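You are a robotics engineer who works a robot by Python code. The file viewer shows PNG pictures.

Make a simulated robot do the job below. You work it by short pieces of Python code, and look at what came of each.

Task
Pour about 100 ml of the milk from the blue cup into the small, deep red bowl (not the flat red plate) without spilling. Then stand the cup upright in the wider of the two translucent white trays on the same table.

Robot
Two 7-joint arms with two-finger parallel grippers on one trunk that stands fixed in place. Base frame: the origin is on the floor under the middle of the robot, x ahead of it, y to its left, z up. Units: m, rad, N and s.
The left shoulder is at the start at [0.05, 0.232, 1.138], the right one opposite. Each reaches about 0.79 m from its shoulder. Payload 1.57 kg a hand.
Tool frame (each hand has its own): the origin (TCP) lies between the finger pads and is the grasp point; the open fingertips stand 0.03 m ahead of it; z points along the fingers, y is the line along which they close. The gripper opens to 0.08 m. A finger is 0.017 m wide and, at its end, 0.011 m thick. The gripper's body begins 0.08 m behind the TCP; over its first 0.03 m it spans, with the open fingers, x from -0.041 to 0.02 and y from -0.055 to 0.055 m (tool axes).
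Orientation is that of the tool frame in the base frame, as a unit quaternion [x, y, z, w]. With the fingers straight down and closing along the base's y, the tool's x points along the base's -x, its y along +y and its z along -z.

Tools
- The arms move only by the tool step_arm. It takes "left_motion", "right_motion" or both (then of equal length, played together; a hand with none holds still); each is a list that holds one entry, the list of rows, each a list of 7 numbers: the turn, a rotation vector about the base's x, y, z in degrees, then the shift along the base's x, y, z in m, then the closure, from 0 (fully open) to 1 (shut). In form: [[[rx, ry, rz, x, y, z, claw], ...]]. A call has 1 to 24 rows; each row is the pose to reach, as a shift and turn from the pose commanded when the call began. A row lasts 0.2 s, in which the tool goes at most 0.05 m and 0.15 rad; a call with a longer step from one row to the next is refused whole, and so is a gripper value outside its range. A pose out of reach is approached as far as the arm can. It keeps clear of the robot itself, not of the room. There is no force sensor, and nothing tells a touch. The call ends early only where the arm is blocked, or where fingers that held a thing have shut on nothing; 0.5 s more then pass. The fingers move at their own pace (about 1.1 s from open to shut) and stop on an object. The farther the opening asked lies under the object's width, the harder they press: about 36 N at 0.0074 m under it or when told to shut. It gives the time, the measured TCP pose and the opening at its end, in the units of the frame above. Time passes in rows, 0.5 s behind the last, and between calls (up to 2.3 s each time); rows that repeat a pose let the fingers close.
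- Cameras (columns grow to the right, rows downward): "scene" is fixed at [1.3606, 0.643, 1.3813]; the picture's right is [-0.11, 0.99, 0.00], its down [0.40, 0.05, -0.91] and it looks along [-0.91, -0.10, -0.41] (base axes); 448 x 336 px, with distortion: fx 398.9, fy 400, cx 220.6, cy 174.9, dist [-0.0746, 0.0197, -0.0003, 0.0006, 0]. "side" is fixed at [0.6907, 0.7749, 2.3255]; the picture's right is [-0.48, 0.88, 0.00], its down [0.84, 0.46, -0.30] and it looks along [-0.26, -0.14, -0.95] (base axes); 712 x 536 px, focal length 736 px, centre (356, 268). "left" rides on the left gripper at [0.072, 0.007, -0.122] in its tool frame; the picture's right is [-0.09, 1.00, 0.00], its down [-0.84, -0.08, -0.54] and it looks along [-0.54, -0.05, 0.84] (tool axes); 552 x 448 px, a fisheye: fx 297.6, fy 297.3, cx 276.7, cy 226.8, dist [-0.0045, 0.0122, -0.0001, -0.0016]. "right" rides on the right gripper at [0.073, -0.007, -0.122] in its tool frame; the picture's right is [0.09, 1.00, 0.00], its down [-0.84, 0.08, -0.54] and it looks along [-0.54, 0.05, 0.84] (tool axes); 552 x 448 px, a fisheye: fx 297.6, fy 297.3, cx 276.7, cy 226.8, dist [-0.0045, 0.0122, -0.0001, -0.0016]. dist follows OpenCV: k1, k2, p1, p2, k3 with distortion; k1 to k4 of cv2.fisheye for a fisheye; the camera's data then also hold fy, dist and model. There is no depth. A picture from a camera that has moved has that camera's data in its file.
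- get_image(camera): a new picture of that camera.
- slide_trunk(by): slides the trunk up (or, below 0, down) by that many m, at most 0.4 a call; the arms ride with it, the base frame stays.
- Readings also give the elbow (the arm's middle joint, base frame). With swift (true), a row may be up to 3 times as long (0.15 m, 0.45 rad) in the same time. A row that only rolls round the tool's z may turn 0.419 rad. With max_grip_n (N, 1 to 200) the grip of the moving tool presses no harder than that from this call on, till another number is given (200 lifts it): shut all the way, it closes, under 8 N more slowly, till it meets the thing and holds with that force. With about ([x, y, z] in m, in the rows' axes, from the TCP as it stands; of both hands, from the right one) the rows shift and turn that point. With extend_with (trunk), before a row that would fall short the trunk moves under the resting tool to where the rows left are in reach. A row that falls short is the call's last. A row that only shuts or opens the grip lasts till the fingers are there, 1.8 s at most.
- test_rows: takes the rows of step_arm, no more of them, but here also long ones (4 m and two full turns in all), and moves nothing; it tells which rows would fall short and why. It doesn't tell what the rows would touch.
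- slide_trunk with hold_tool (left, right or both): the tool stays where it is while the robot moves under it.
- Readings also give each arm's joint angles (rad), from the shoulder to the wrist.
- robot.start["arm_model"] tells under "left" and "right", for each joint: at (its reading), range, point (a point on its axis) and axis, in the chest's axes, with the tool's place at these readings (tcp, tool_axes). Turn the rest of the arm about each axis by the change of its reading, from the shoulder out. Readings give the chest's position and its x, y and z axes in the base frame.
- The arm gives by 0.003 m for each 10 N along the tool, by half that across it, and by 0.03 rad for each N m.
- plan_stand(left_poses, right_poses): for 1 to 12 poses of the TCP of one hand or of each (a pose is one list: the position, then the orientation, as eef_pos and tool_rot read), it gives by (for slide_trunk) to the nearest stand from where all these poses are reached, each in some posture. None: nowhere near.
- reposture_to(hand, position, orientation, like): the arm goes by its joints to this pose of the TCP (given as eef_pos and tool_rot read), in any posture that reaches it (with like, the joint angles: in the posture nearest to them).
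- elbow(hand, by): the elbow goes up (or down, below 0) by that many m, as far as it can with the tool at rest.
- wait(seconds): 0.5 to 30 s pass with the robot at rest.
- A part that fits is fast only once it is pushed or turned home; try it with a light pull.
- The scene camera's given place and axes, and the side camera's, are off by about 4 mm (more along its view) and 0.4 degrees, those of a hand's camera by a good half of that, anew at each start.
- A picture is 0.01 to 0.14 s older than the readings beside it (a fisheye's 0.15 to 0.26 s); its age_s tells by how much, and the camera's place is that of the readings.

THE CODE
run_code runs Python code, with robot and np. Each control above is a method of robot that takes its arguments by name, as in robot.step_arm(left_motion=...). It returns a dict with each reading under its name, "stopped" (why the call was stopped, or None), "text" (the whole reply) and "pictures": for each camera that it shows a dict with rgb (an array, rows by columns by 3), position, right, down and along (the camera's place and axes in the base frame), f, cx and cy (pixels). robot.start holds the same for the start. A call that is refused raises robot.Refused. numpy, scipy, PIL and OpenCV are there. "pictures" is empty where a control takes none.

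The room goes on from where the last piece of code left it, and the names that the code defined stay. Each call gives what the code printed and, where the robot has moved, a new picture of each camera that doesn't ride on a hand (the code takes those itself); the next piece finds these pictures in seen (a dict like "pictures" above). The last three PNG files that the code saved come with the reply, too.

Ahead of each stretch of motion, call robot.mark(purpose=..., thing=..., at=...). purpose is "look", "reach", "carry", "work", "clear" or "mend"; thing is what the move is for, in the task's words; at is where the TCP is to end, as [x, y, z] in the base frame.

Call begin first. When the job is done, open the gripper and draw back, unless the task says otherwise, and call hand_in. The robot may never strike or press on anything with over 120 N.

Request:
begin()

```text
The code runs in /workdir/runs/start0.
time: 0.0
left_eef_pos: [0.2782, 0.3732, 1.1248]
left_tool_rot: [0.0, 1.0, 0.0, 0.0]
left_opening: 0.0803
left_joint angles: [0.305, 2.018, 0.166, 2.058, 2.19, -1.766, 0.517]
left_elbow: [0.0285, 0.4941, 1.269]
right_eef_pos: [0.3409, 0.0674, 1.1281]
right_tool_rot: [0.0, 1.0, 0.0, 0.0]
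right_opening: 0.0799
right_joint angles: [1.955, -0.024, -1.314, 1.44, -1.208, 1.848, -1.578]
right_elbow: [0.3201, -0.2042, 1.2526]
trunk travel left (down, up): [-0.307, 0.136]
chest position: [0.0004, -0.0013, 1.1373]
chest axes: [[1.0, 0.0004, 0.0], [-0.0004, 1.0, 0.0], [0.0, 0.0, 1.0]]
at 0 s; pictures: scene, side
```

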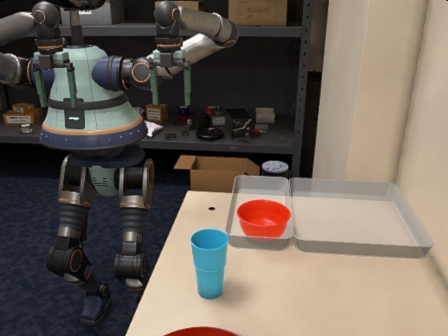

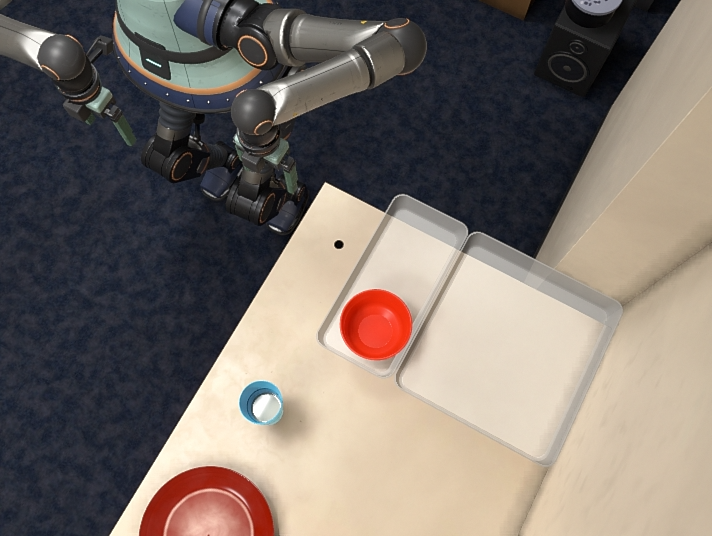

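```python
import cv2, json
from PIL import Image
s=robot.start
print(s.keys())
print(s['arm_model'])
for k,p in s['pictures'].items():
    print(k,{a:b for a,b in p.items() if a!='rgb'})
def crop(rgb,box,sc,name):
    im=Image.fromarray(np.asarray(rgb).astype(np.uint8)).crop(box)
    im=im.resize((im.width*sc,im.height*sc),Image.BICUBIC); im.save(name)
P0=s['pictures']
crop(P0['scene']['rgb'],(170,180,310,310),7,'a.png')
crop(P0['side']['rgb'],(220,270,430,440),5,'b.png')
L0=robot.get_image(camera='left')['pictures']['left']
print({a:b for a,b in L0.items() if a!='rgb'})
crop(L0['rgb'],(0,0,552,448),2,'c.png')
```

```text
dict_keys(['stopped', 'text', 'time', 'left_eef_pos', 'left_tool_rot', 'left_opening', 'left_joint angles', 'left_elbow', 'right_eef_pos', 'right_tool_rot', 'right_opening', 'right_joint angles', 'right_elbow', 'trunk travel left (down, up)', 'chest position', 'chest axes', 'pictures', 'arm_model'])
{'left': {'at': [0.30508, 2.01847, 0.16563, 2.05792, 2.19074, -1.76575, 0.51644], 'range': [[-1.15192, 2.96706], [-0.40143, 2.56563], [-2.56563, 2.56563], [0.03491, 2.51327], [-2.86234, 2.86234], [-2.00713, 2.00713], [-3.00197, 3.00197]], 'point': [[0.05, 0.1677, 0.0], [0.05, 0.2321, 0.0], [0.0385, 0.3117, 0.0365], [0.0296, 0.4961, 0.1304], [0.1135, 0.4672, 0.1594], [0.2788, 0.3732, 0.197], [0.2788, 0.3732, 0.142]], 'axis': [[0.0, -1.0, 0.0], [0.9538, 0.0, 0.3003], [0.13, -0.9015, -0.4129], [0.4243, 0.4269, -0.7986], [-0.8528, 0.485, -0.1938], [-0.4944, -0.8692, 0.0002], [0.0, 0.0002, 1.0]], 'slides': [False, False, False, False, False, False, False], 'tcp': [0.2788, 0.3731, -0.013], 'tool_axes': [[-1.0, 0.0007, 0.0], [0.0007, 1.0, -0.0002], [0.0, -0.0002, -1.0]]}, 'right': {'at': [1.95547, -0.02391, -1.31441, 1.43902, -1.20707, 1.84778, -1.57795], 'range':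 [[-1.15192, 2.96706], [-0.40143, 2.56563], [-2.56563, 2.56563], [0.03491, 2.51327], [-2.86234, 2.86234], [-2.00713, 2.00713], [-3.00197, 3.00197]], 'point': [[0.05, -0.1677, 0.0], [0.05, -0.2321, 0.0], [0.1319, -0.23, 0.0331], [0.3206, -0.2057, 0.115], [0.3398, -0.1201, 0.1468], [0.341, 0.0663, 0.1999], [0.341, 0.0663, 0.1449]], 'axis': [[0.0, -1.0, 0.0], [0.3752, 0.0, -0.9269], [0.9267, 0.0239, 0.3751], [-0.3573, -0.2536, 0.8989], [0.0062, 0.9618, 0.2738], [-1.0, 0.0064, 0.0001], [-0.0001, 0.0004, -1.0]], 'slides': [False, False, False, False, False, False, False], 'tcp': [0.341, 0.0664, -0.0101], 'tool_axes': [[-1.0, -0.0008, 0.0001], [-0.0008, 1.0, 0.0004], [-0.0001, 0.0004, -1.0]]}}
scene {'position': array([1.3606, 0.643 , 1.3813]), 'right': array([-0.1137,  0.9935,  0.    ]), 'down': array([ 0.4039,  0.0462, -0.9137]), 'along': array([-0.9077, -0.1038, -0.4065]), 'f': 398.9, 'cx': 220.6, 'cy': 174.9, 'fy': 400.0, 'dist': array([-0.0746,  0.0197, -0.0003,  0.0006,  0.    ]), 'model': 'radial', 'age_s': 0.128}
right {'position': array([0.2669, 0.0587, 1.2509]), 'right': array([-9.350e-02,  9.956e-01,  7.000e-04]), 'down': array([0.8367, 0.0783, 0.542 ]), 'along': array([ 0.5396,  0.0512, -0.8403]), 'f': 297.6, 'cx': 276.7, 'cy': 226.8, 'fy': 297.3, 'dist': array([-0.0045,  0.0122, -0.0001, -0.0016]), 'model': 'fisheye', 'age_s': 0.182}
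left {'position': array([0.2071, 0.3815, 1.246 ]), 'right': array([9.260e-02, 9.957e-01, 4.000e-04]), 'down': array([ 0.837 , -0.078 ,  0.5415]), 'along': array([ 0.5393, -0.0499, -0.8407]), 'f': 297.6, 'cx': 276.7, 'cy': 226.8, 'fy': 297.3, 'dist': array([-0.0045,  0.0122, -0.0001, -0.0016]), 'model': 'fisheye', 'age_s': 0.223}
side {'position': array([0.6907, 0.7749, 2.3255]), 'right': array([-0.479 ,  0.8778,  0.    ]), 'down': array([ 0.8382,  0.4573, -0.2972]), 'along': array([-0.2609, -0.1424, -0.9548]), 'f': 736.3, 'cx': 356.0, 'cy': 268.0, 'age_s': 0.11}
{'position': array([0.2071, 0.3815, 1.246 ]), 'right': array([9.260e-02, 9.957e-01, 4.000e-04]), 'down': array([ 0.837 , -0.078 ,  0.5415]), 'along': array([ 0.5393, -0.0499, -0.8407]), 'f': 297.6, 'cx': 276.7, 'cy': 226.8, 'fy': 297.3, 'dist': array([-0.0045,  0.0122, -0.0001, -0.0016]), 'model': 'fisheye', 'age_s': 0.223}
at 0 s; pictures: a.png, b.png, c.png
```

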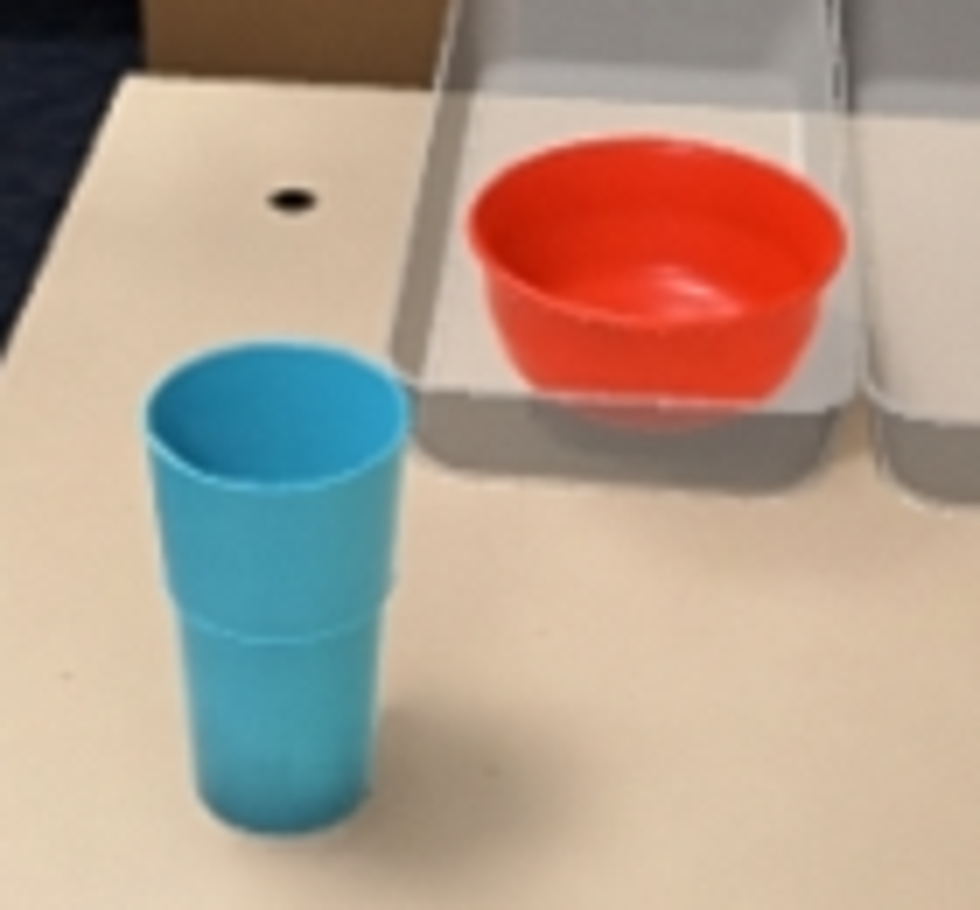

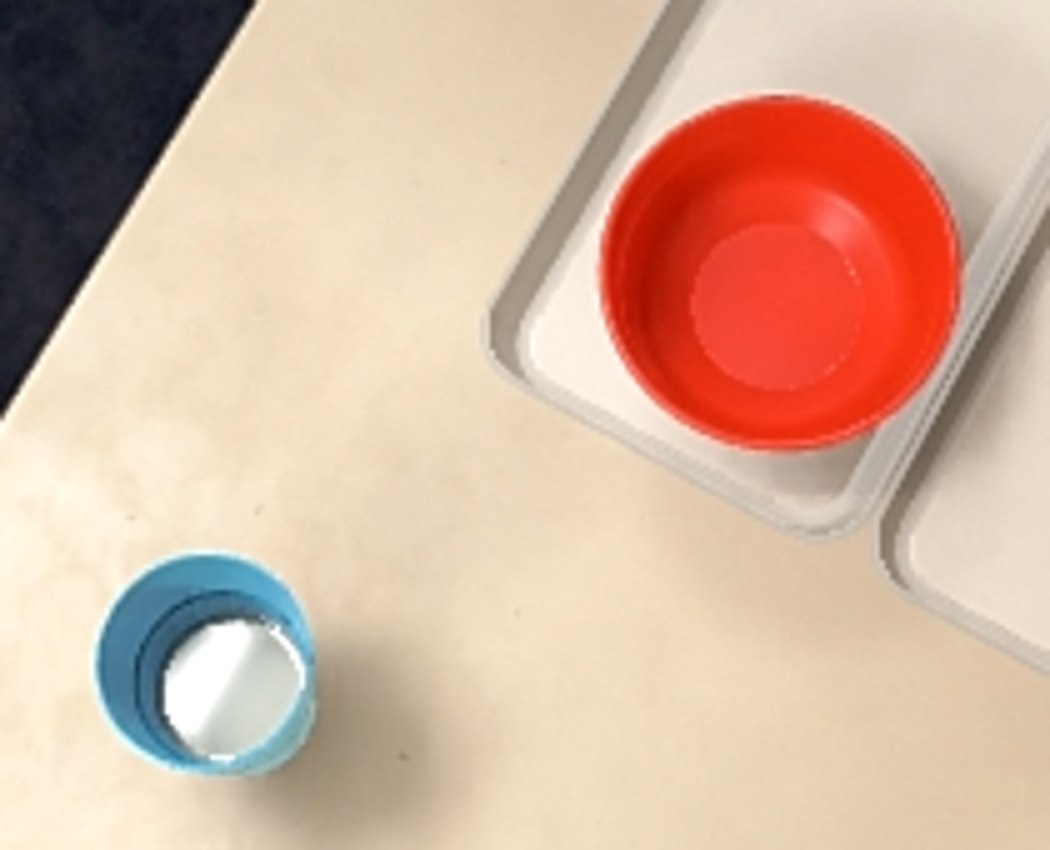

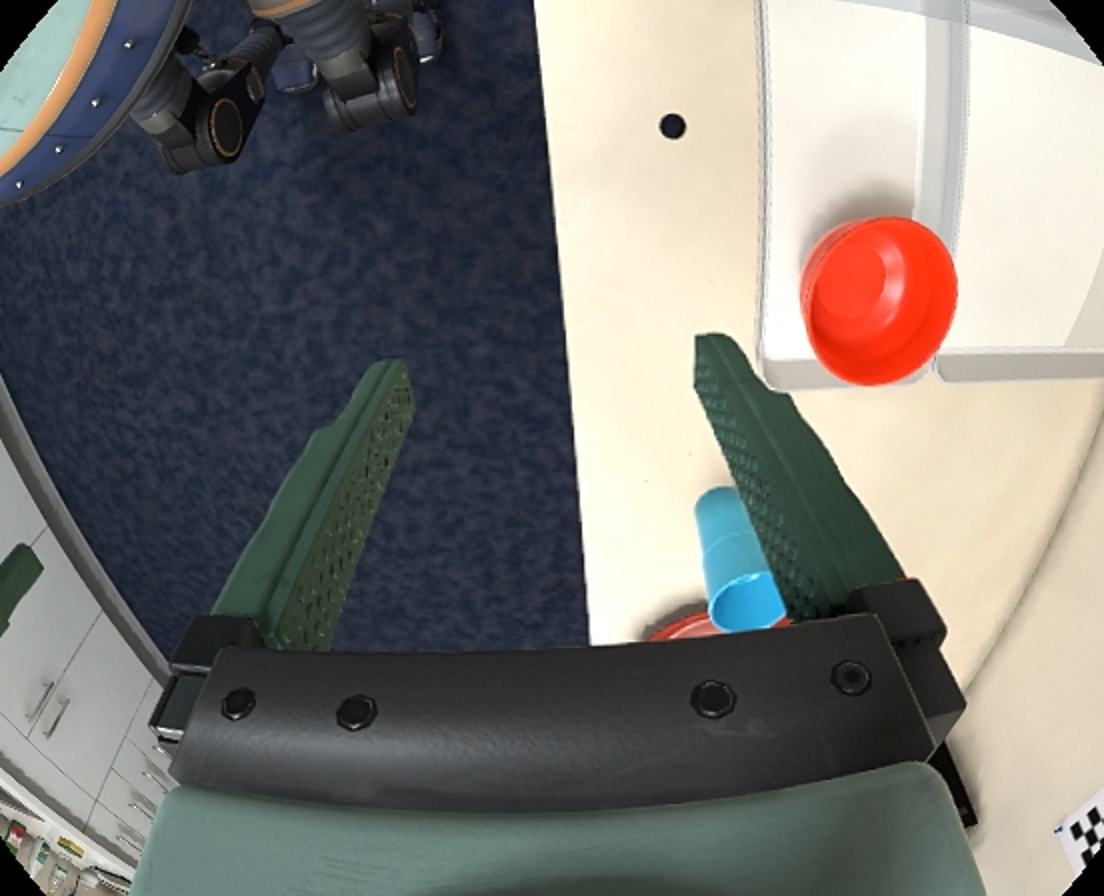

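```python
from scipy.optimize import least_squares
from scipy.spatial.transform import Rotation as Rot
def Rm(c): return np.array([c['right'],c['down'],c['along']],float)
def KD(c):
    K=np.array([[c['f'],0,c['cx']],[0,c.get('fy',c['f']),c['cy']],[0,0,1]],float)
    return K,np.array(c.get('dist',np.zeros(5)),float)
def proj(c,P):
    P=np.atleast_2d(P).astype(float)
    q=(P-np.array(c['position']))@Rm(c).T
    K,D=KD(c)
    if c.get('model')=='fisheye':
        r=np.hypot(q[:,0],q[:,1]); th=np.arctan2(r,q[:,2])
        td=th*(1+D[0]*th**2+D[1]*th**4+D[2]*th**6+D[3]*th**8)
        s_=td/np.maximum(r,1e-12)
        return np.c_[K[0,0]*q[:,0]*s_+K[0,2],K[1,1]*q[:,1]*s_+K[1,2]]
    return cv2.projectPoints(q.reshape(-1,1,3),np.zeros(3),np.zeros(3),K,D)[0].reshape(-1,2)
def ray(c,uv):
    K,D=KD(c); uv=np.array(uv,float).reshape(-1,1,2)
    n=(cv2.fisheye.undistortPoints(uv,K,D) if c.get('model')=='fisheye' else cv2.undistortPoints(uv,K,D)).reshape(-1,2)
    d=np.c_[n,np.ones(len(n))]@Rm(c)
    return d/np.linalg.norm(d,axis=1)[:,None]
def tri(obs):
    A=np.zeros((3,3));b=np.zeros(3)
    for c,uv in obs:
        d=ray(c,uv)[0];M=np.eye(3)-np.outer(d,d);A+=M;b+=M@c['position']
    X=np.linalg.solve(A,b)
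    return X,[np.round(proj(c,X)[0]-uv,2) for c,uv in obs]
def onz(c,uv,z):
    d=ray(c,uv);p=np.array(c['position']);return p+d*((z-p[2])/d[:,2])[:,None]
SC=P0['scene'];SD=P0['side']
def darkc(c,uv,r=8):
    g=c['rgb'].astype(float).mean(2);x,y=int(uv[0]),int(uv[1]);w=g[y-r:y+r+1,x-r:x+r+1]
    w=np.clip(np.median(w)-w-15,0,None);yy,xx=np.mgrid[y-r:y+r+1,x-r:x+r+1]
    return np.array([(w*xx).sum(),(w*yy).sum()])/w.sum()
h=[(SC,darkc(SC,(212,208),6)),(SD,darkc(SD,(339,244),8)),(L0,darkc(L0,(336,63),11))]
print([x[1] for x in h]);print(tri(h),tri(h[:2]),tri(h[1:]),tri([h[0],h[2]]))
print('corner',tri([(SC,(187.3,190.3)),(SD,(325,182.5))]))
crop(SC['rgb'],(170,160,448,270),4,'a.png')
crop(SD['rgb'],(300,170,650,480),3,'b.png')
crop(L0['rgb'],(330,90,500,330),5,'c.png')
```

```text
[array([211.33317285, 208.18183277]), array([338.40232353, 244.1205329 ]), array([335.99962402,  62.7374662 ])]
(array([0.22520808, 0.47861172, 0.75008845]), [array([-1.19,  0.6 ]), array([ 1.21, -1.49]), array([1.89, 1.57])]) (array([0.23144389, 0.4813239 , 0.75633799]), [array([-0.65, -0.12]), array([0.87, 0.44])]) (array([0.22439893, 0.47669091, 0.7374912 ]), [array([ 0.77, -0.34]), array([-0.75,  0.89])]) (array([0.22182235, 0.47892955, 0.74967554]), [array([-0.95,  0.22]), array([ 1.93, -0.45])])
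corner (array([0.11489898, 0.38045245, 0.75813013]), [array([-0.37, -0.07]), array([0.54, 0.24])])
at 0 s; pictures: a.png, b.png, c.png
```

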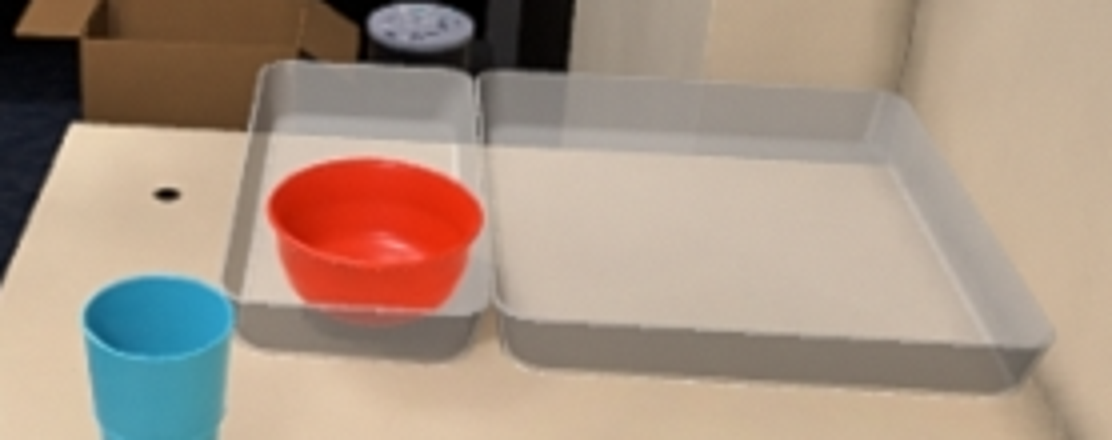

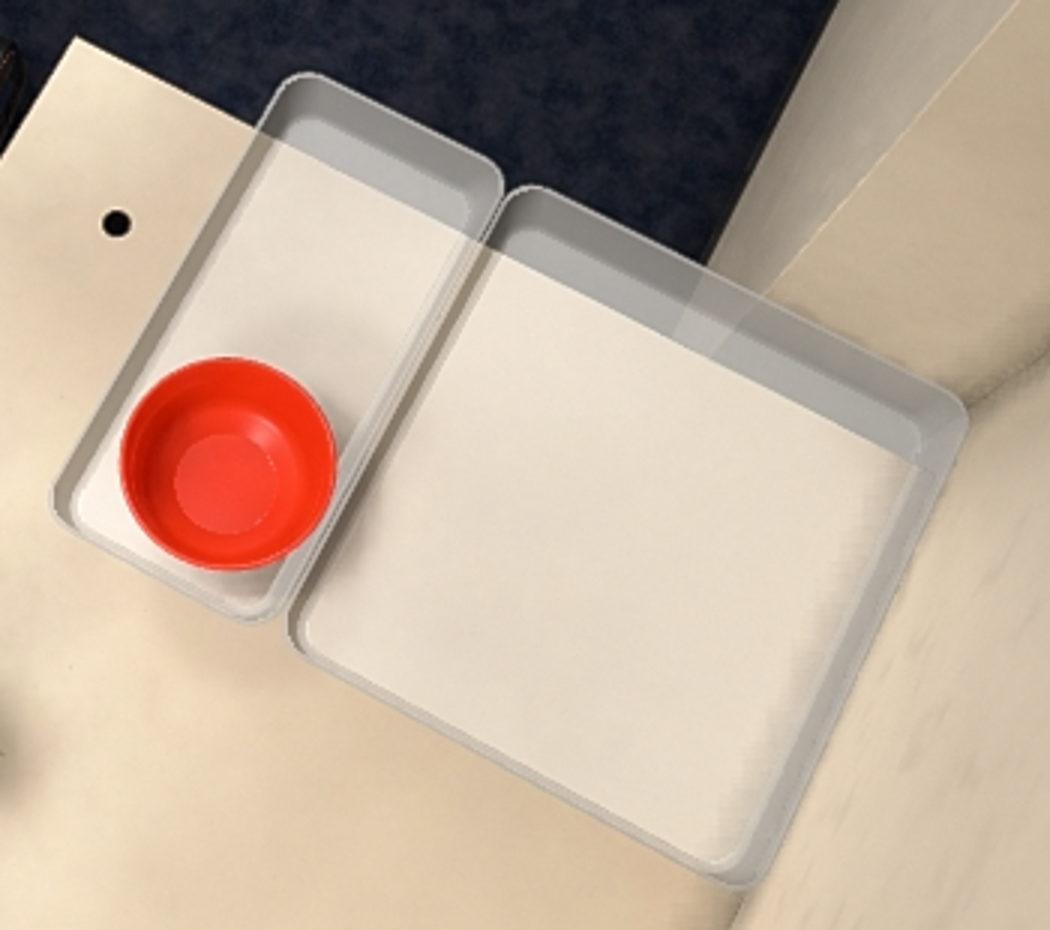

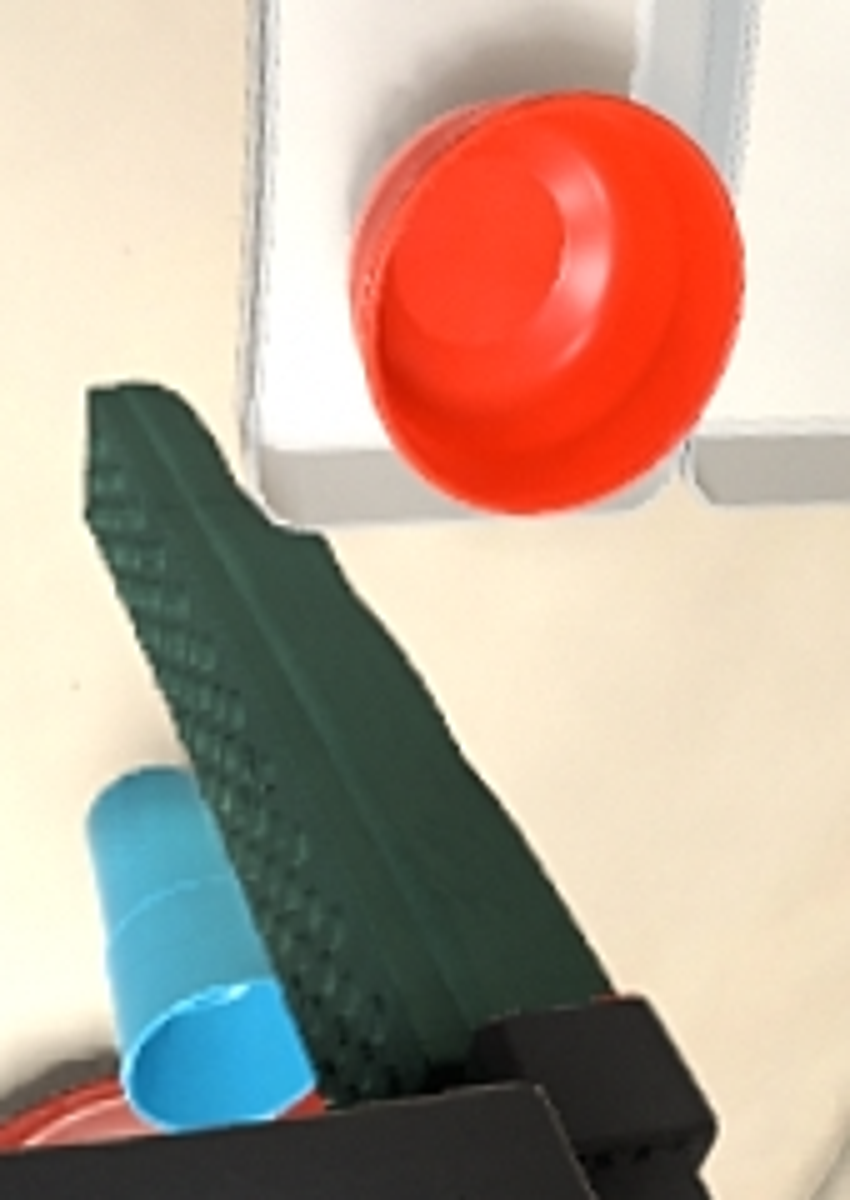

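```python
def upc(pts,box,sc): # crop coordinates -> pixel-centre coords
    pts=np.array(pts,float); return pts/sc+np.array(box[:2])-0.5
def circ(c,r,n=360):
    t=np.linspace(0,2*np.pi,n,endpoint=False);return np.c_[c[0]+r*np.cos(t),c[1]+r*np.sin(t),np.full(n,c[2])]
def dcurve(pts,poly):
    poly=poly.astype(np.float32).reshape(-1,1,2)
    return np.array([cv2.pointPolygonTest(poly,(float(p[0]),float(p[1])),True) for p in pts])
def fitcirc(obs,x0):
    f=lambda x:np.concatenate([dcurve(p,proj(c,circ(x[:3],x[3]))) for c,p in obs])
    r=least_squares(f,x0,diff_step=1e-3,x_scale=0.01);return r.x,np.sqrt(np.mean(r.fun**2))
A=((170,180),7);B=((220,270),5);C=((330,90),5)
cupr=[(SC,upc([(143,415),(411,412),(280,338),(275,492),(180,362),(370,362),(185,470),(365,470)],*A)),
      (SD,upc([(94,665),(205,551),(316,665),(205,774),(127,585),(283,585),(127,743)],*B)),
      (L0,upc([(122,1078),(150,1020),(200,990),(250,980),(140,1120),(180,1133)],*C))]
for o in (cupr,cupr[:2],cupr[1:],[cupr[0],cupr[2]]): print('cup rim',fitcirc(o,[0.6,0.52,0.88,0.04]))
bowlr=[(SC,upc([(467,225),(849,240),(650,134),(660,331),(520,165),(780,165),(540,303),(790,303)],*A)),
      (SD,upc([(599,270),(962,275),(780,95),(785,452),(652,145),(908,146),(655,400),(908,402)],*B)),
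      (L0,upc([(745,275),(585,90),(530,517),(368,340),(420,185),(695,150),(690,430),(410,460)],*C))]
for o in (bowlr,bowlr[:2],bowlr[1:],[bowlr[0],bowlr[2]]): print('bowl rim',fitcirc(o,[0.37,0.64,0.82,0.075]))
bowlb=[(SD,upc([(691,305),(864,305),(778,224),(778,390)],*B)),(L0,upc([(563,245),(480,343),(540,180),(420,320)],*C))]
print('bowl bottom',fitcirc(bowlb,[0.37,0.64,0.76,0.035]))
T=((300,170),3)
for n,p in dict(a=(290,650),b=(755,895),c=(975,405),d=(515,178),e=(40,512),f=(265,630),g=(295,63)).items(): print(n,onz(SD,upc([p],*T),0.79))
print('wall base',onz(SD,[(545,470),(520,535)],0.752))
print('plate',onz(SD,[(215,466),(245,474),(140,525),(275,530)],0.775))
print('table edge',onz(SD,[(325,182),(110,535)],0.752))
```

```text
cup rim (array([0.61980576, 0.52886168, 0.88997304, 0.04336797]), np.float64(1.7860616787068926))
cup rim (array([0.62518369, 0.53124795, 0.89857497, 0.04247699]), np.float64(0.5543462760698387))
cup rim (array([0.62418716, 0.52744657, 0.88151431, 0.04263486]), np.float64(0.3736142597720099))
cup rim (array([0.61370557, 0.52950949, 0.89073374, 0.04402735]), np.float64(0.6901714231339134))
bowl rim (array([0.36269646, 0.64502683, 0.82005533, 0.0759652 ]), np.float64(1.5331404363743835))
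bowl rim (array([0.36864256, 0.64708862, 0.82920718, 0.07605042]), np.float64(0.7508226007653039))
bowl rim (array([0.36378764, 0.64570891, 0.81380974, 0.07613003]), np.float64(0.7405725654005882))
bowl rim (array([0.35987684, 0.64431378, 0.82120665, 0.07534797]), np.float64(1.403213932257117))
bowl bottom (array([0.3631265 , 0.64622254, 0.74318492, 0.03716269]), np.float64(0.756035301844403))
a [[0.45710394 0.74254571 0.79      ]]
b [[0.45287534 1.09281527 0.79      ]]
c [[0.06666784 1.09223475 0.79      ]]
d [[0.06863029 0.72677982 0.79      ]]
e [[0.4555772  0.54230942 0.79      ]]
f [[0.45314555 0.72084176 0.79      ]]
g [[0.06497259 0.5410283  0.79      ]]
wall base [[0.45703153 1.09128877 0.752     ]
 [0.59646101 1.0991227  0.752     ]]
plate [[0.77495864 0.49390135 0.775     ]
 [0.75914692 0.55562433 0.775     ]
 [0.94291146 0.42292834 0.775     ]
 [0.82235639 0.66343366 0.775     ]]
table edge [[0.11157866 0.37682464 0.752     ]
 [0.99143911 0.37529853 0.752     ]]
at 0 s; pictures: none, as the robot has not moved
```

```python
def avg(cam,n=6):
    ps=[robot.get_image(camera=cam)['pictures'][cam] for _ in range(n)]
    p=dict(ps[-1]);p['rgb']=np.mean([q['rgb'].astype(float) for q in ps],0)
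    p['sd']=np.std([q['rgb'].astype(float) for q in ps],0).mean()
    return p
SC=avg('scene',3);SD=avg('side',3);L0=avg('left',3);R0=avg('right',1)
print(SC['sd'],SD['sd'],L0['sd'])
crop(R0['rgb'],(0,0,552,448),2,'a.png')
crop(SD['rgb'],(232,373,292,433),16,'b.png')
crop(SC['rgb'],(180,222,240,304),13,'c.png')
```

```text
0.5364632683675575 0.5441190105853303 4.558585784220376
at 0 s; pictures: a.png, b.png, c.png
```

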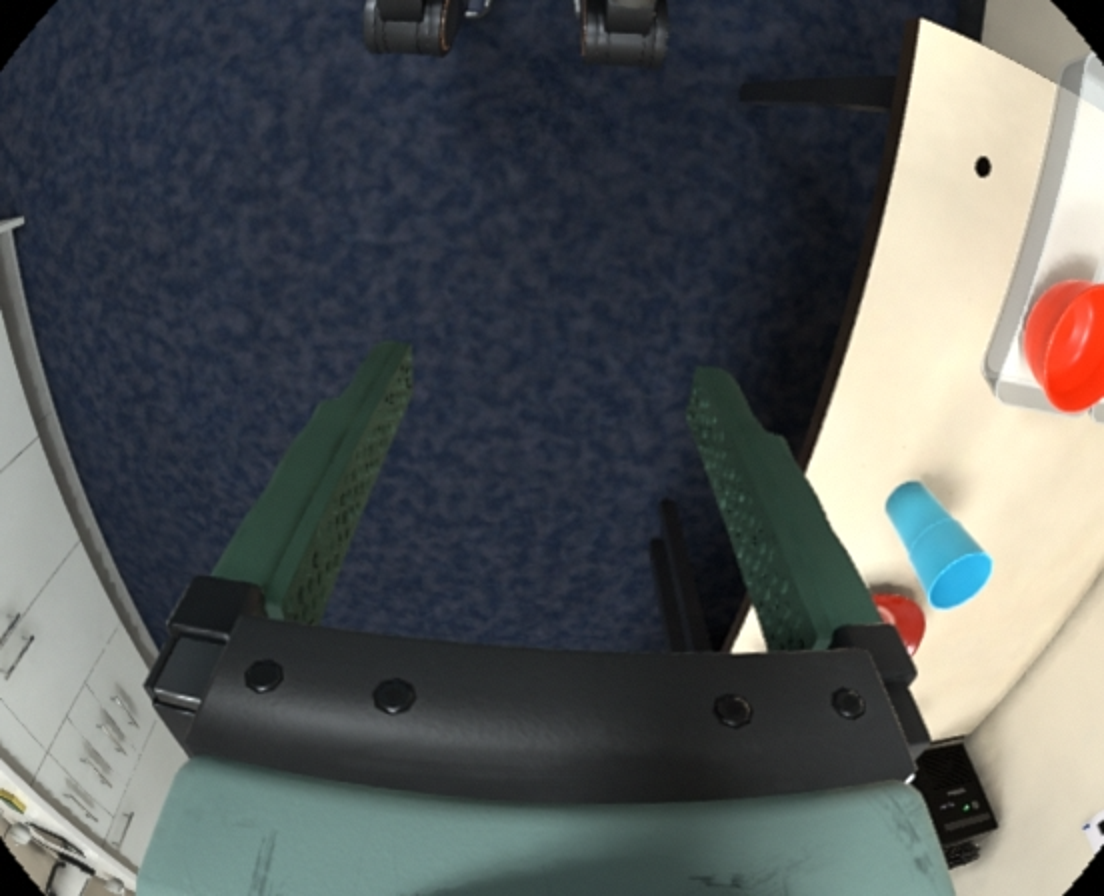

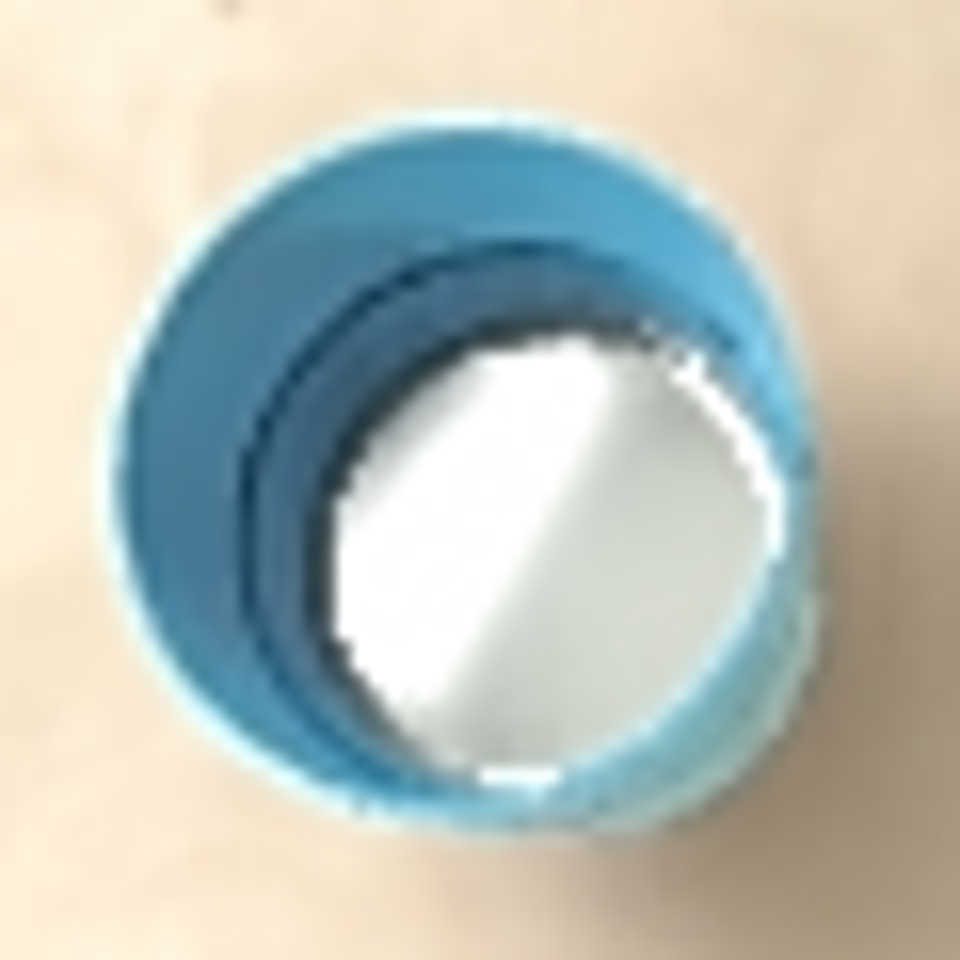

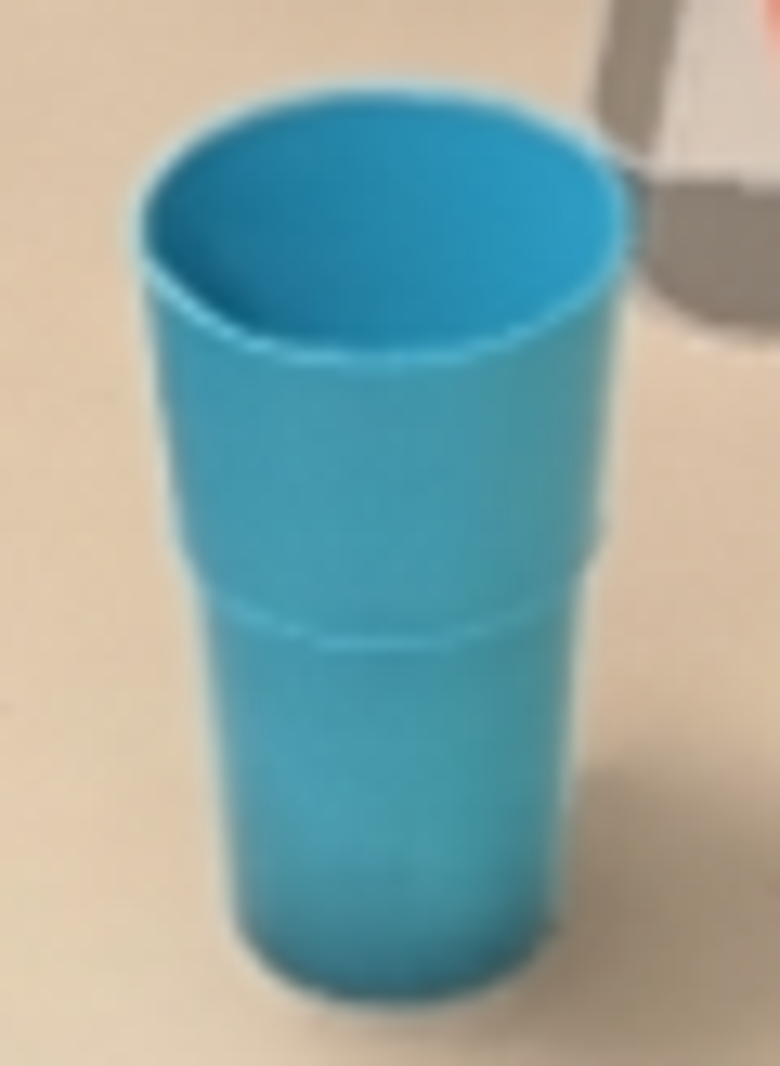

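```python
L0=avg('left',10);R0=avg('right',10)
def contour(c,fn,box,thr,sc=8):
    x0,y0,x1,y1=box
    g=fn(c['rgb'].astype(np.float32))[y0:y1,x0:x1]
    g=cv2.resize(g,None,fx=sc,fy=sc,interpolation=cv2.INTER_LINEAR)
    cs,_=cv2.findContours((g>thr).astype(np.uint8),cv2.RETR_EXTERNAL,cv2.CHAIN_APPROX_NONE)
    k=max(cs,key=cv2.contourArea).reshape(-1,2)
    return (k+0.5)/sc-0.5+[x0,y0]
blue=lambda a:a[...,2]-a[...,0]
red=lambda a:a[...,0]-a[...,1]
for n,c,a,b in [('sc',SC,(210,265),(185,265)),('sd',SD,(243,400),(234,395)),('l',L0,(358,270),(340,270)),('r',R0,(465,270),(485,250))]:
    print(n,c['rgb'][a[1],a[0]],c['rgb'][b[1],b[0]])
crop(R0['rgb'],(432,230,504,312),12,'a.png')
crop(L0['rgb'],(335,235,405,322),11,'b.png')
crop(R0['rgb'],(430,0,552,220),5,'c.png')
```

```text
sc [ 68.66666667 153.33333333 171.66666667] [223.         200.66666667 172.33333333]
sd [ 73.         124.33333333 152.66666667] [254.33333333 240.33333333 215.33333333]
l [ 88.1 179.  206.9] [245.  237.1 215. ]
r [ 71.3 164.3 190.7] [231.8 219.2 191. ]
at 0 s; pictures: a.png, b.png, c.png
```

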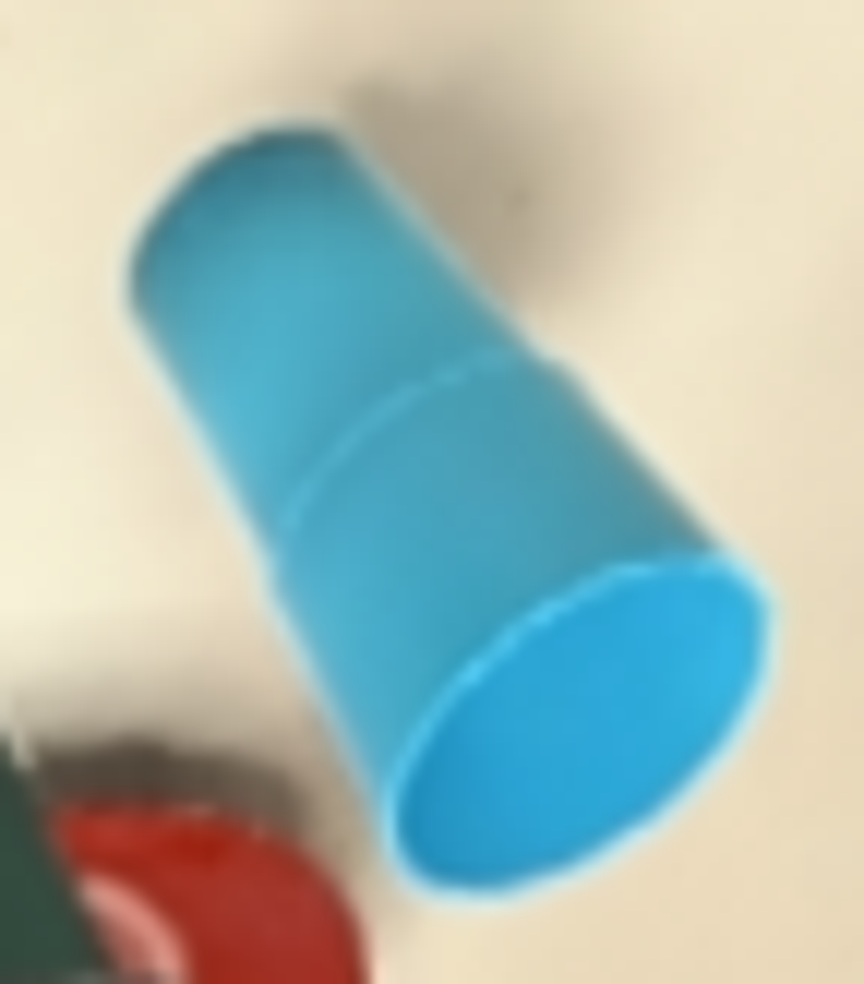

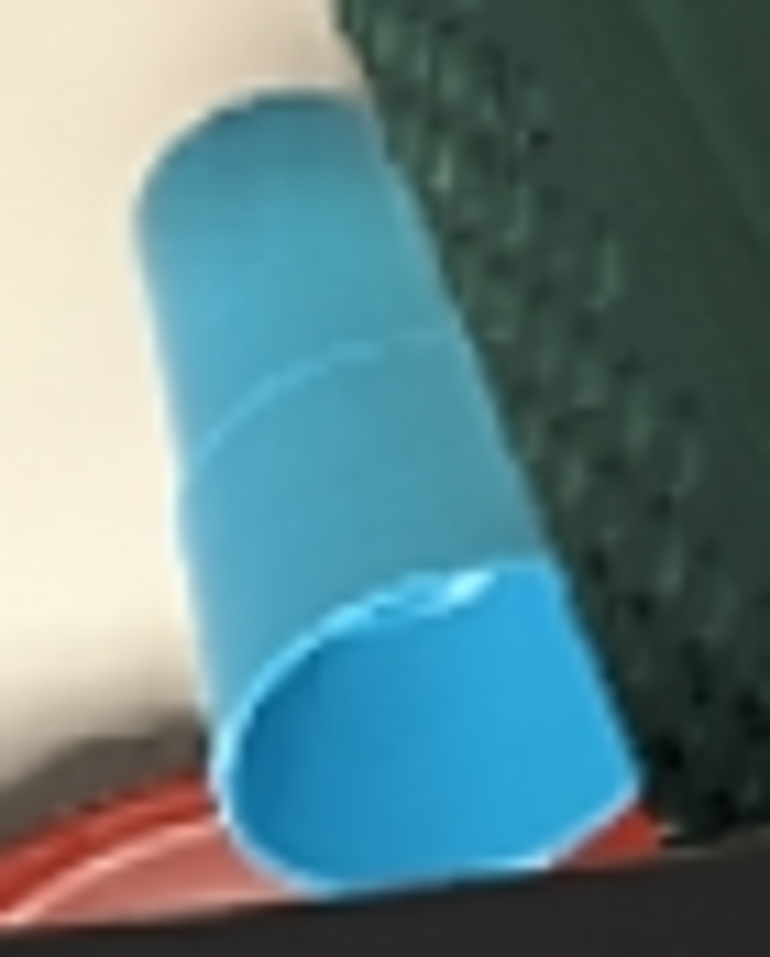

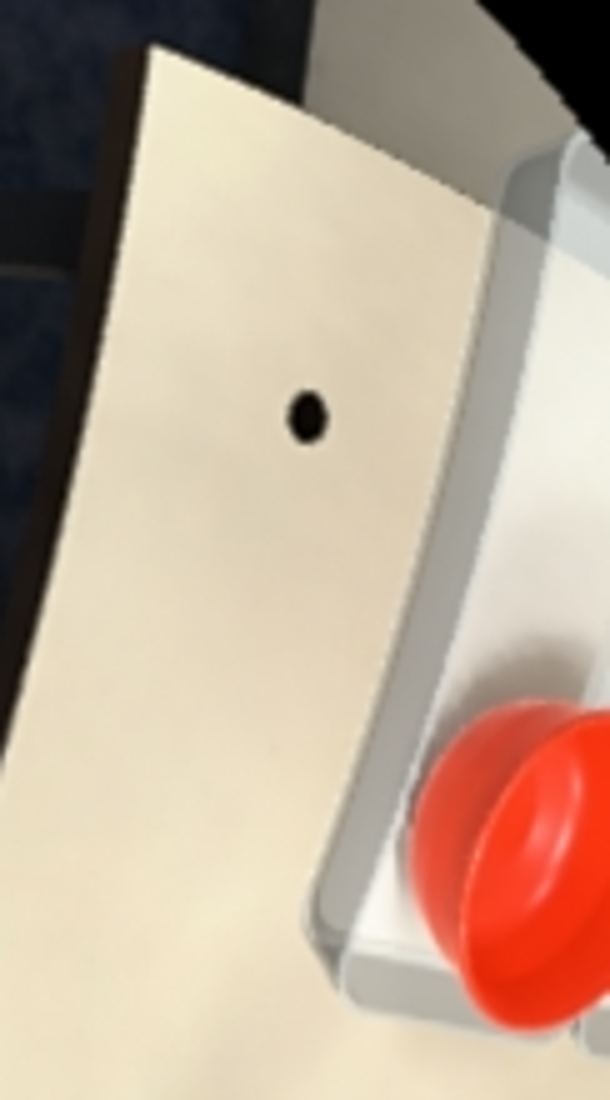

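```python
def sdist(pts,poly):
    # signed distance (inside +) to closed convex polygon, double precision
    a=poly;b=np.roll(poly,-1,0);d=b-a
    w=pts[:,None,:]-a[None];t=np.clip((w*d).sum(2)/np.maximum((d*d).sum(1),1e-18),0,1)
    dist=np.linalg.norm(w-t[...,None]*d,axis=2).min(1)
    cr=d[None,:,0]*w[...,1]-d[None,:,1]*w[...,0]
    ins=(cr>=-1e-9).all(1)|(cr<=1e-9).all(1)
    return np.where(ins,dist,-dist)
from scipy.spatial import ConvexHull
def hull(p): return p[ConvexHull(p).vertices]
def adj(c,e):
    # e: 3 shift (camera axes, m), 3 rot (camera axes, rad)
    c=dict(c);R=Rm(c);c['position']=np.array(c['position'])+np.array(e[:3])@R
    R2=Rot.from_rotvec(e[3:]).as_matrix().T@R
    c['right'],c['down'],c['along']=R2;return c
def cupsil(c,pts,x,y,z0,hs,ht,rb,r1,r2,r3):
    lo=hull(proj(c,np.r_[circ([x,y,z0+0.002],rb,90),circ([x,y,z0+hs],r1,90)]))
    hi=hull(proj(c,np.r_[circ([x,y,z0+hs],r2,90),circ([x,y,z0+ht],r3,90)]))
    return np.maximum(sdist(pts,lo),sdist(pts,hi))
cams=dict(sc=SC,sd=SD,l=L0,r=R0)
sil={}
sil['sc']=contour(SC,blue,(180,222,240,304),15)[::20]
k=contour(SD,blue,(232,373,292,433),12)[::20]; sil['sd']=k
k=contour(L0,blue,(335,235,405,322),30)[::20]; q=(k+0.5-[335,235])*11
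sil['l']=k[(q[:,0]<330)&(q[:,1]<750)]
sil['r']=contour(R0,blue,(432,230,504,312),22)[::20]
rim=dict(sc=upc([(200,315),(262,345),(325,356),(430,359),(520,338),(580,295)],(180,222),13),
 r=upc([(410,762),(470,672),(545,607),(630,568),(700,560)],(432,230),12),
 l=upc([(245,705),(295,650),(360,606),(520,566),(240,845),(300,890),(600,835)],(335,235),11))
stp=dict(sc=upc([(250,612),(295,633),(350,643),(420,643),(470,632),(520,612)],(180,222),13),
 r=upc([(295,510),(345,438),(410,392),(465,368),(500,356)],(432,230),12),
 l=upc([(200,455),(250,402),(310,368),(360,347),(420,336)],(335,235),11))
hole=dict(sc=darkc(SC,(212,208),6),sd=darkc(SD,(339,244),8),l=darkc(L0,(336,63),11),r=darkc(R0,(491,83),9))
corner=dict(sc=upc([(122,72)],(170,180),7)[0],sd=upc([(77,37)],(300,170),3)[0],r=upc([(151,44)],(430,0),5)[0])
br=dict(sc=bowlr[0][1],sd=contour(SD,red,(332,280,420,368),100)[::80])
k=contour(L0,red,(390,100,490,200),105)[::50];q=(k+0.5-[330,90])*5
br['l']=k[(q[:,0]>570)|(q[:,1]>370)]
k=contour(R0,red,(505,130,552,215),105)[::20];q=(k+0.5-[430,0])*5
br['r']=np.r_[k[(q[:,0]<595)&(q[:,1]>970)],upc([(463,915),(490,825),(540,750),(590,715)],(430,0),5)]
k=contour(SC,red,(230,194,298,240),95)[::30];br['sc']=np.r_[k[k[:,1]<212],upc([(660,328),(540,302),(790,303)],*A)]
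# table's long edge
def edgepts(c,rows,x0f,w=10):
    g=c['rgb'][...,0];o=[]
    for y in rows:
        x0=int(x0f(y));seg=g[y,x0-w:x0+w];m=(seg[:3].mean()+seg[-3:].mean())/2
        i=np.where((seg[:-1]<m)&(seg[1:]>=m))[0][-1];o.append((x0-w+i+(m-seg[i])/(seg[i+1]-seg[i]),y))
    return np.array(o)
ed=dict(sc=edgepts(SC,[200,220,240,310,330],lambda y:187-(y-191)*0.42),sd=edgepts(SD,[250,300,350,400,450,500,530],lambda y:325-(y-182)*0.609),
 l=edgepts(L0,[10,80,160,240,310],lambda y:267+y*0.088),r=edgepts(R0,[20,60,110,160,210],lambda y:np.interp(y,[10,100,160,230],[460,444,428,404])))
names=list(cams)
def unpack(x):
    return {n:adj(cams[n],x[6*i:6*i+6]) for i,n in enumerate(names)},x[24:]
def res(x,parts=False):
    cs,y=unpack(x);z0,cx,cy,hs,ht,rb,r1,r2,r3,bx,by,bz,brr,hx,hy,kx,ky,ka=y
    o={}
    for n,c in cs.items():
        o['sil'+n]=cupsil(c,sil[n],cx,cy,z0,hs,ht,rb,r1,r2,r3)/0.8
        if n in rim:
            o['rim'+n]=sdist(rim[n],proj(c,circ([cx,cy,z0+ht],r3-0.0008,120)))/0.5
            o['stp'+n]=sdist(stp[n],proj(c,circ([cx,cy,z0+hs],r2,120)))/0.5
        o['hole'+n]=(proj(c,[hx,hy,z0])[0]-hole[n])/0.25
        if n in corner:o['cor'+n]=(proj(c,[kx,ky,z0])[0]-corner[n])/0.6
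        o['br'+n]=sdist(br[n],proj(c,circ([bx,by,bz],brr,120)))/0.7
        p=onz(c,ed[n],z0);o['ed'+n]=(p[:,1]-ky-ka*(p[:,0]-kx))/(np.linalg.norm(p-c['position'],axis=1)/c['f'])/0.7
    for i,n in enumerate(names):
        k=1 if i<2 else 0.55
        o['pr'+n]=x[6*i:6*i+6]/(k*np.array([.003,.003,.005,.005,.005,.005]))
    return o if parts else np.concatenate(list(o.values()))
x0=np.r_[np.zeros(24),0.75,0.62,0.529,0.08,0.14,0.03,0.036,0.038,0.043,0.363,0.645,0.82,0.076,0.225,0.478,0.11,0.377,0]
r=least_squares(res,x0,x_scale=0.003,loss='soft_l1',f_scale=1.5)
X=r.x;print(np.round(X[:24].reshape(4,6),4));sdv=np.sqrt(np.diag(np.linalg.inv(r.jac.T@r.jac)))
for n,v,s_ in zip('z0,cx,cy,hs,ht,rb,r1,r2,r3,bx,by,bz,brr,hx,hy,kx,ky,ka'.split(','),X[24:],sdv[24:]):print(n,round(v,4),round(s_,4))
print({k:round(float(np.sqrt(np.mean(v**2))),2) for k,v in res(X,True).items()})
CS,_=unpack(X);ERR={n:X[6*i:6*i+6] for i,n in enumerate(names)}
```

```text
[[-0.0011  0.0019 -0.     -0.0091 -0.0025 -0.0007]
 [-0.0001 -0.0006 -0.0005  0.      0.002  -0.0005]
 [-0.0001  0.0004 -0.0008 -0.0015  0.0001 -0.0021]
 [ 0.0005 -0.0003 -0.0002  0.0014 -0.0003  0.0011]]
z0 0.7356 0.0026
cx 0.6227 0.0018
cy 0.5293 0.0015
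hs 0.087 0.001
ht 0.1497 0.0009
rb 0.0288 0.0004
r1 0.0352 0.0006
r2 0.0366 0.0005
r3 0.0428 0.0002
bx 0.3633 0.0017
by 0.6467 0.0018
bz 0.8122 0.0024
brr 0.0758 0.0003
hx 0.2235 0.0018
hy 0.4779 0.0016
kx 0.1031 0.0022
ky 0.3736 0.0016
ka -0.0021 0.0022
{'silsc': 0.33, 'rimsc': 0.47, 'stpsc': 0.4, 'holesc': 0.05, 'corsc': 0.56, 'brsc': 0.24, 'edsc': 0.08, 'silsd': 0.2, 'holesd': 0.31, 'corsd': 0.87, 'brsd': 0.16, 'edsd': 0.09, 'sill': 0.27, 'riml': 0.36, 'stpl': 0.65, 'holel': 0.08, 'brl': 0.17, 'edl': 0.17, 'silr': 0.29, 'rimr': 0.47, 'stpr': 0.39, 'holer': 0.2, 'corr': 0.34, 'brr': 0.4, 'edr': 0.16, 'prsc': 0.82, 'prsd': 0.19, 'prl': 0.42, 'prr': 0.3}
at 0 s; pictures: none, as the robot has not moved
```

```python
from PIL import ImageDraw
z0,cx,cy,hs,ht,rb,r1,r2,r3,bx,by,bz,brr=X[24:37]
def over(c,box,sc,curves,name):
    im=Image.fromarray(np.clip(c['rgb'],0,255).astype(np.uint8)).crop(box);im=im.resize((im.width*sc,im.height*sc),Image.BICUBIC)
    d=ImageDraw.Draw(im)
    for P,col in curves:
        q=(proj(c,P)+0.5-np.array(box[:2]))*sc
        for u in q: d.ellipse([u[0]-1,u[1]-1,u[0]+1,u[1]+1],fill=col)
    im.save(name);return im
wall=0.0015
def rin(h,wall=wall): return np.where(h<hs,rb+(r1-rb)*h/hs,r2+(r3-r2)*(h-hs)/(ht-hs))-wall
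over(CS['sd'],(232,373,292,433),16,[(circ([cx,cy,z0+h],rin(h),120),col) for h,col in [(ht,'black'),(hs,'yellow'),(0.06,'red'),(0.05,'lime'),(0.04,'magenta')]],'a.png')
over(CS['l'],(335,235,405,322),11,[(circ([cx,cy,z0+h],rin(h),120),col) for h,col in [(ht,'black'),(hs,'yellow'),(0.06,'red'),(0.05,'lime'),(0.04,'magenta')]],'b.png')
hh=np.linspace(0.003,ht,1500);dh=hh[1]-hh[0]
def vol_h(h,rf=rin): return (np.pi*rf(hh)**2*(hh<h)).sum()*dh*1e6
def cap(th,rf=rin,head=0):
    t=np.radians(th);r=rf(hh);R=r[-1]
    u=R-((ht-hh)*np.cos(t)+head)/np.sin(t) # liquid where x>u
    a=np.clip(u/r,-1,1);return (r*r*(np.arccos(a)-a*np.sqrt(1-a*a))).sum()*dh*1e6
print([(h,round(vol_h(h))) for h in (0.04,0.045,0.05,0.055,0.06,0.07,0.15)])
print([(t,round(cap(t))) for t in range(50,90,2)])
for n,p in dict(a=(290,650),b=(755,895),c=(975,405),d=(515,178),e=(40,512),f=(265,630),g=(295,63)).items(): print(n,onz(CS['sd'],upc([p],*T),0.78))
S4=((170,160),4)
for z in (0.77,0.78,0.79):
  print(z,'near rim',onz(CS['sc'],upc([(600,323),(900,340)],*S4),z)[:,0],onz(CS['sd'],upc([(400,710),(600,820)],*T),z)[:,0],'far rim',onz(CS['sc'],upc([(600,73),(800,86)],*S4),z)[:,0],onz(CS['sd'],upc([(650,237),(850,338)],*T),z)[:,0])
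```

```text
[(0.04, 98), (0.045, 112), (0.05, 127), (0.055, 142), (0.06, 158), (0.07, 190), (0.15, 537)]
[(50, 315), (52, 302), (54, 288), (56, 273), (58, 256), (60, 238), (62, 219), (64, 197), (66, 173), (68, 149), (70, 124), (72, 101), (74, 78), (76, 57), (78, 38), (80, 22), (82, 8), (84, 1), (86, 0), (88, 0)]
a [[0.45361354 0.74482686 0.78      ]]
b [[0.44929553 1.09770436 0.78      ]]
c [[0.06004172 1.09724139 0.78      ]]
d [[0.06224391 0.7289803  0.78      ]]
e [[0.45210875 0.54322774 0.78      ]]
f [[0.44963017 0.72297101 0.78      ]]
g [[0.05867243 0.54192097 0.78      ]]
0.77 near rim [0.42741278 0.42739755] [0.45228757 0.45320497] far rim [0.01652811 0.02396843] [0.05207806 0.05281214]
0.78 near rim [0.44273611 0.44272113] [0.45381771 0.45472922] far rim [0.03859192 0.04591019] [0.05617994 0.0569093 ]
0.79 near rim [0.45805944 0.45804471] [0.45534785 0.45625346] far rim [0.06065574 0.06785194] [0.06028183 0.06100647]
at 0 s; pictures: a.png, b.png
```

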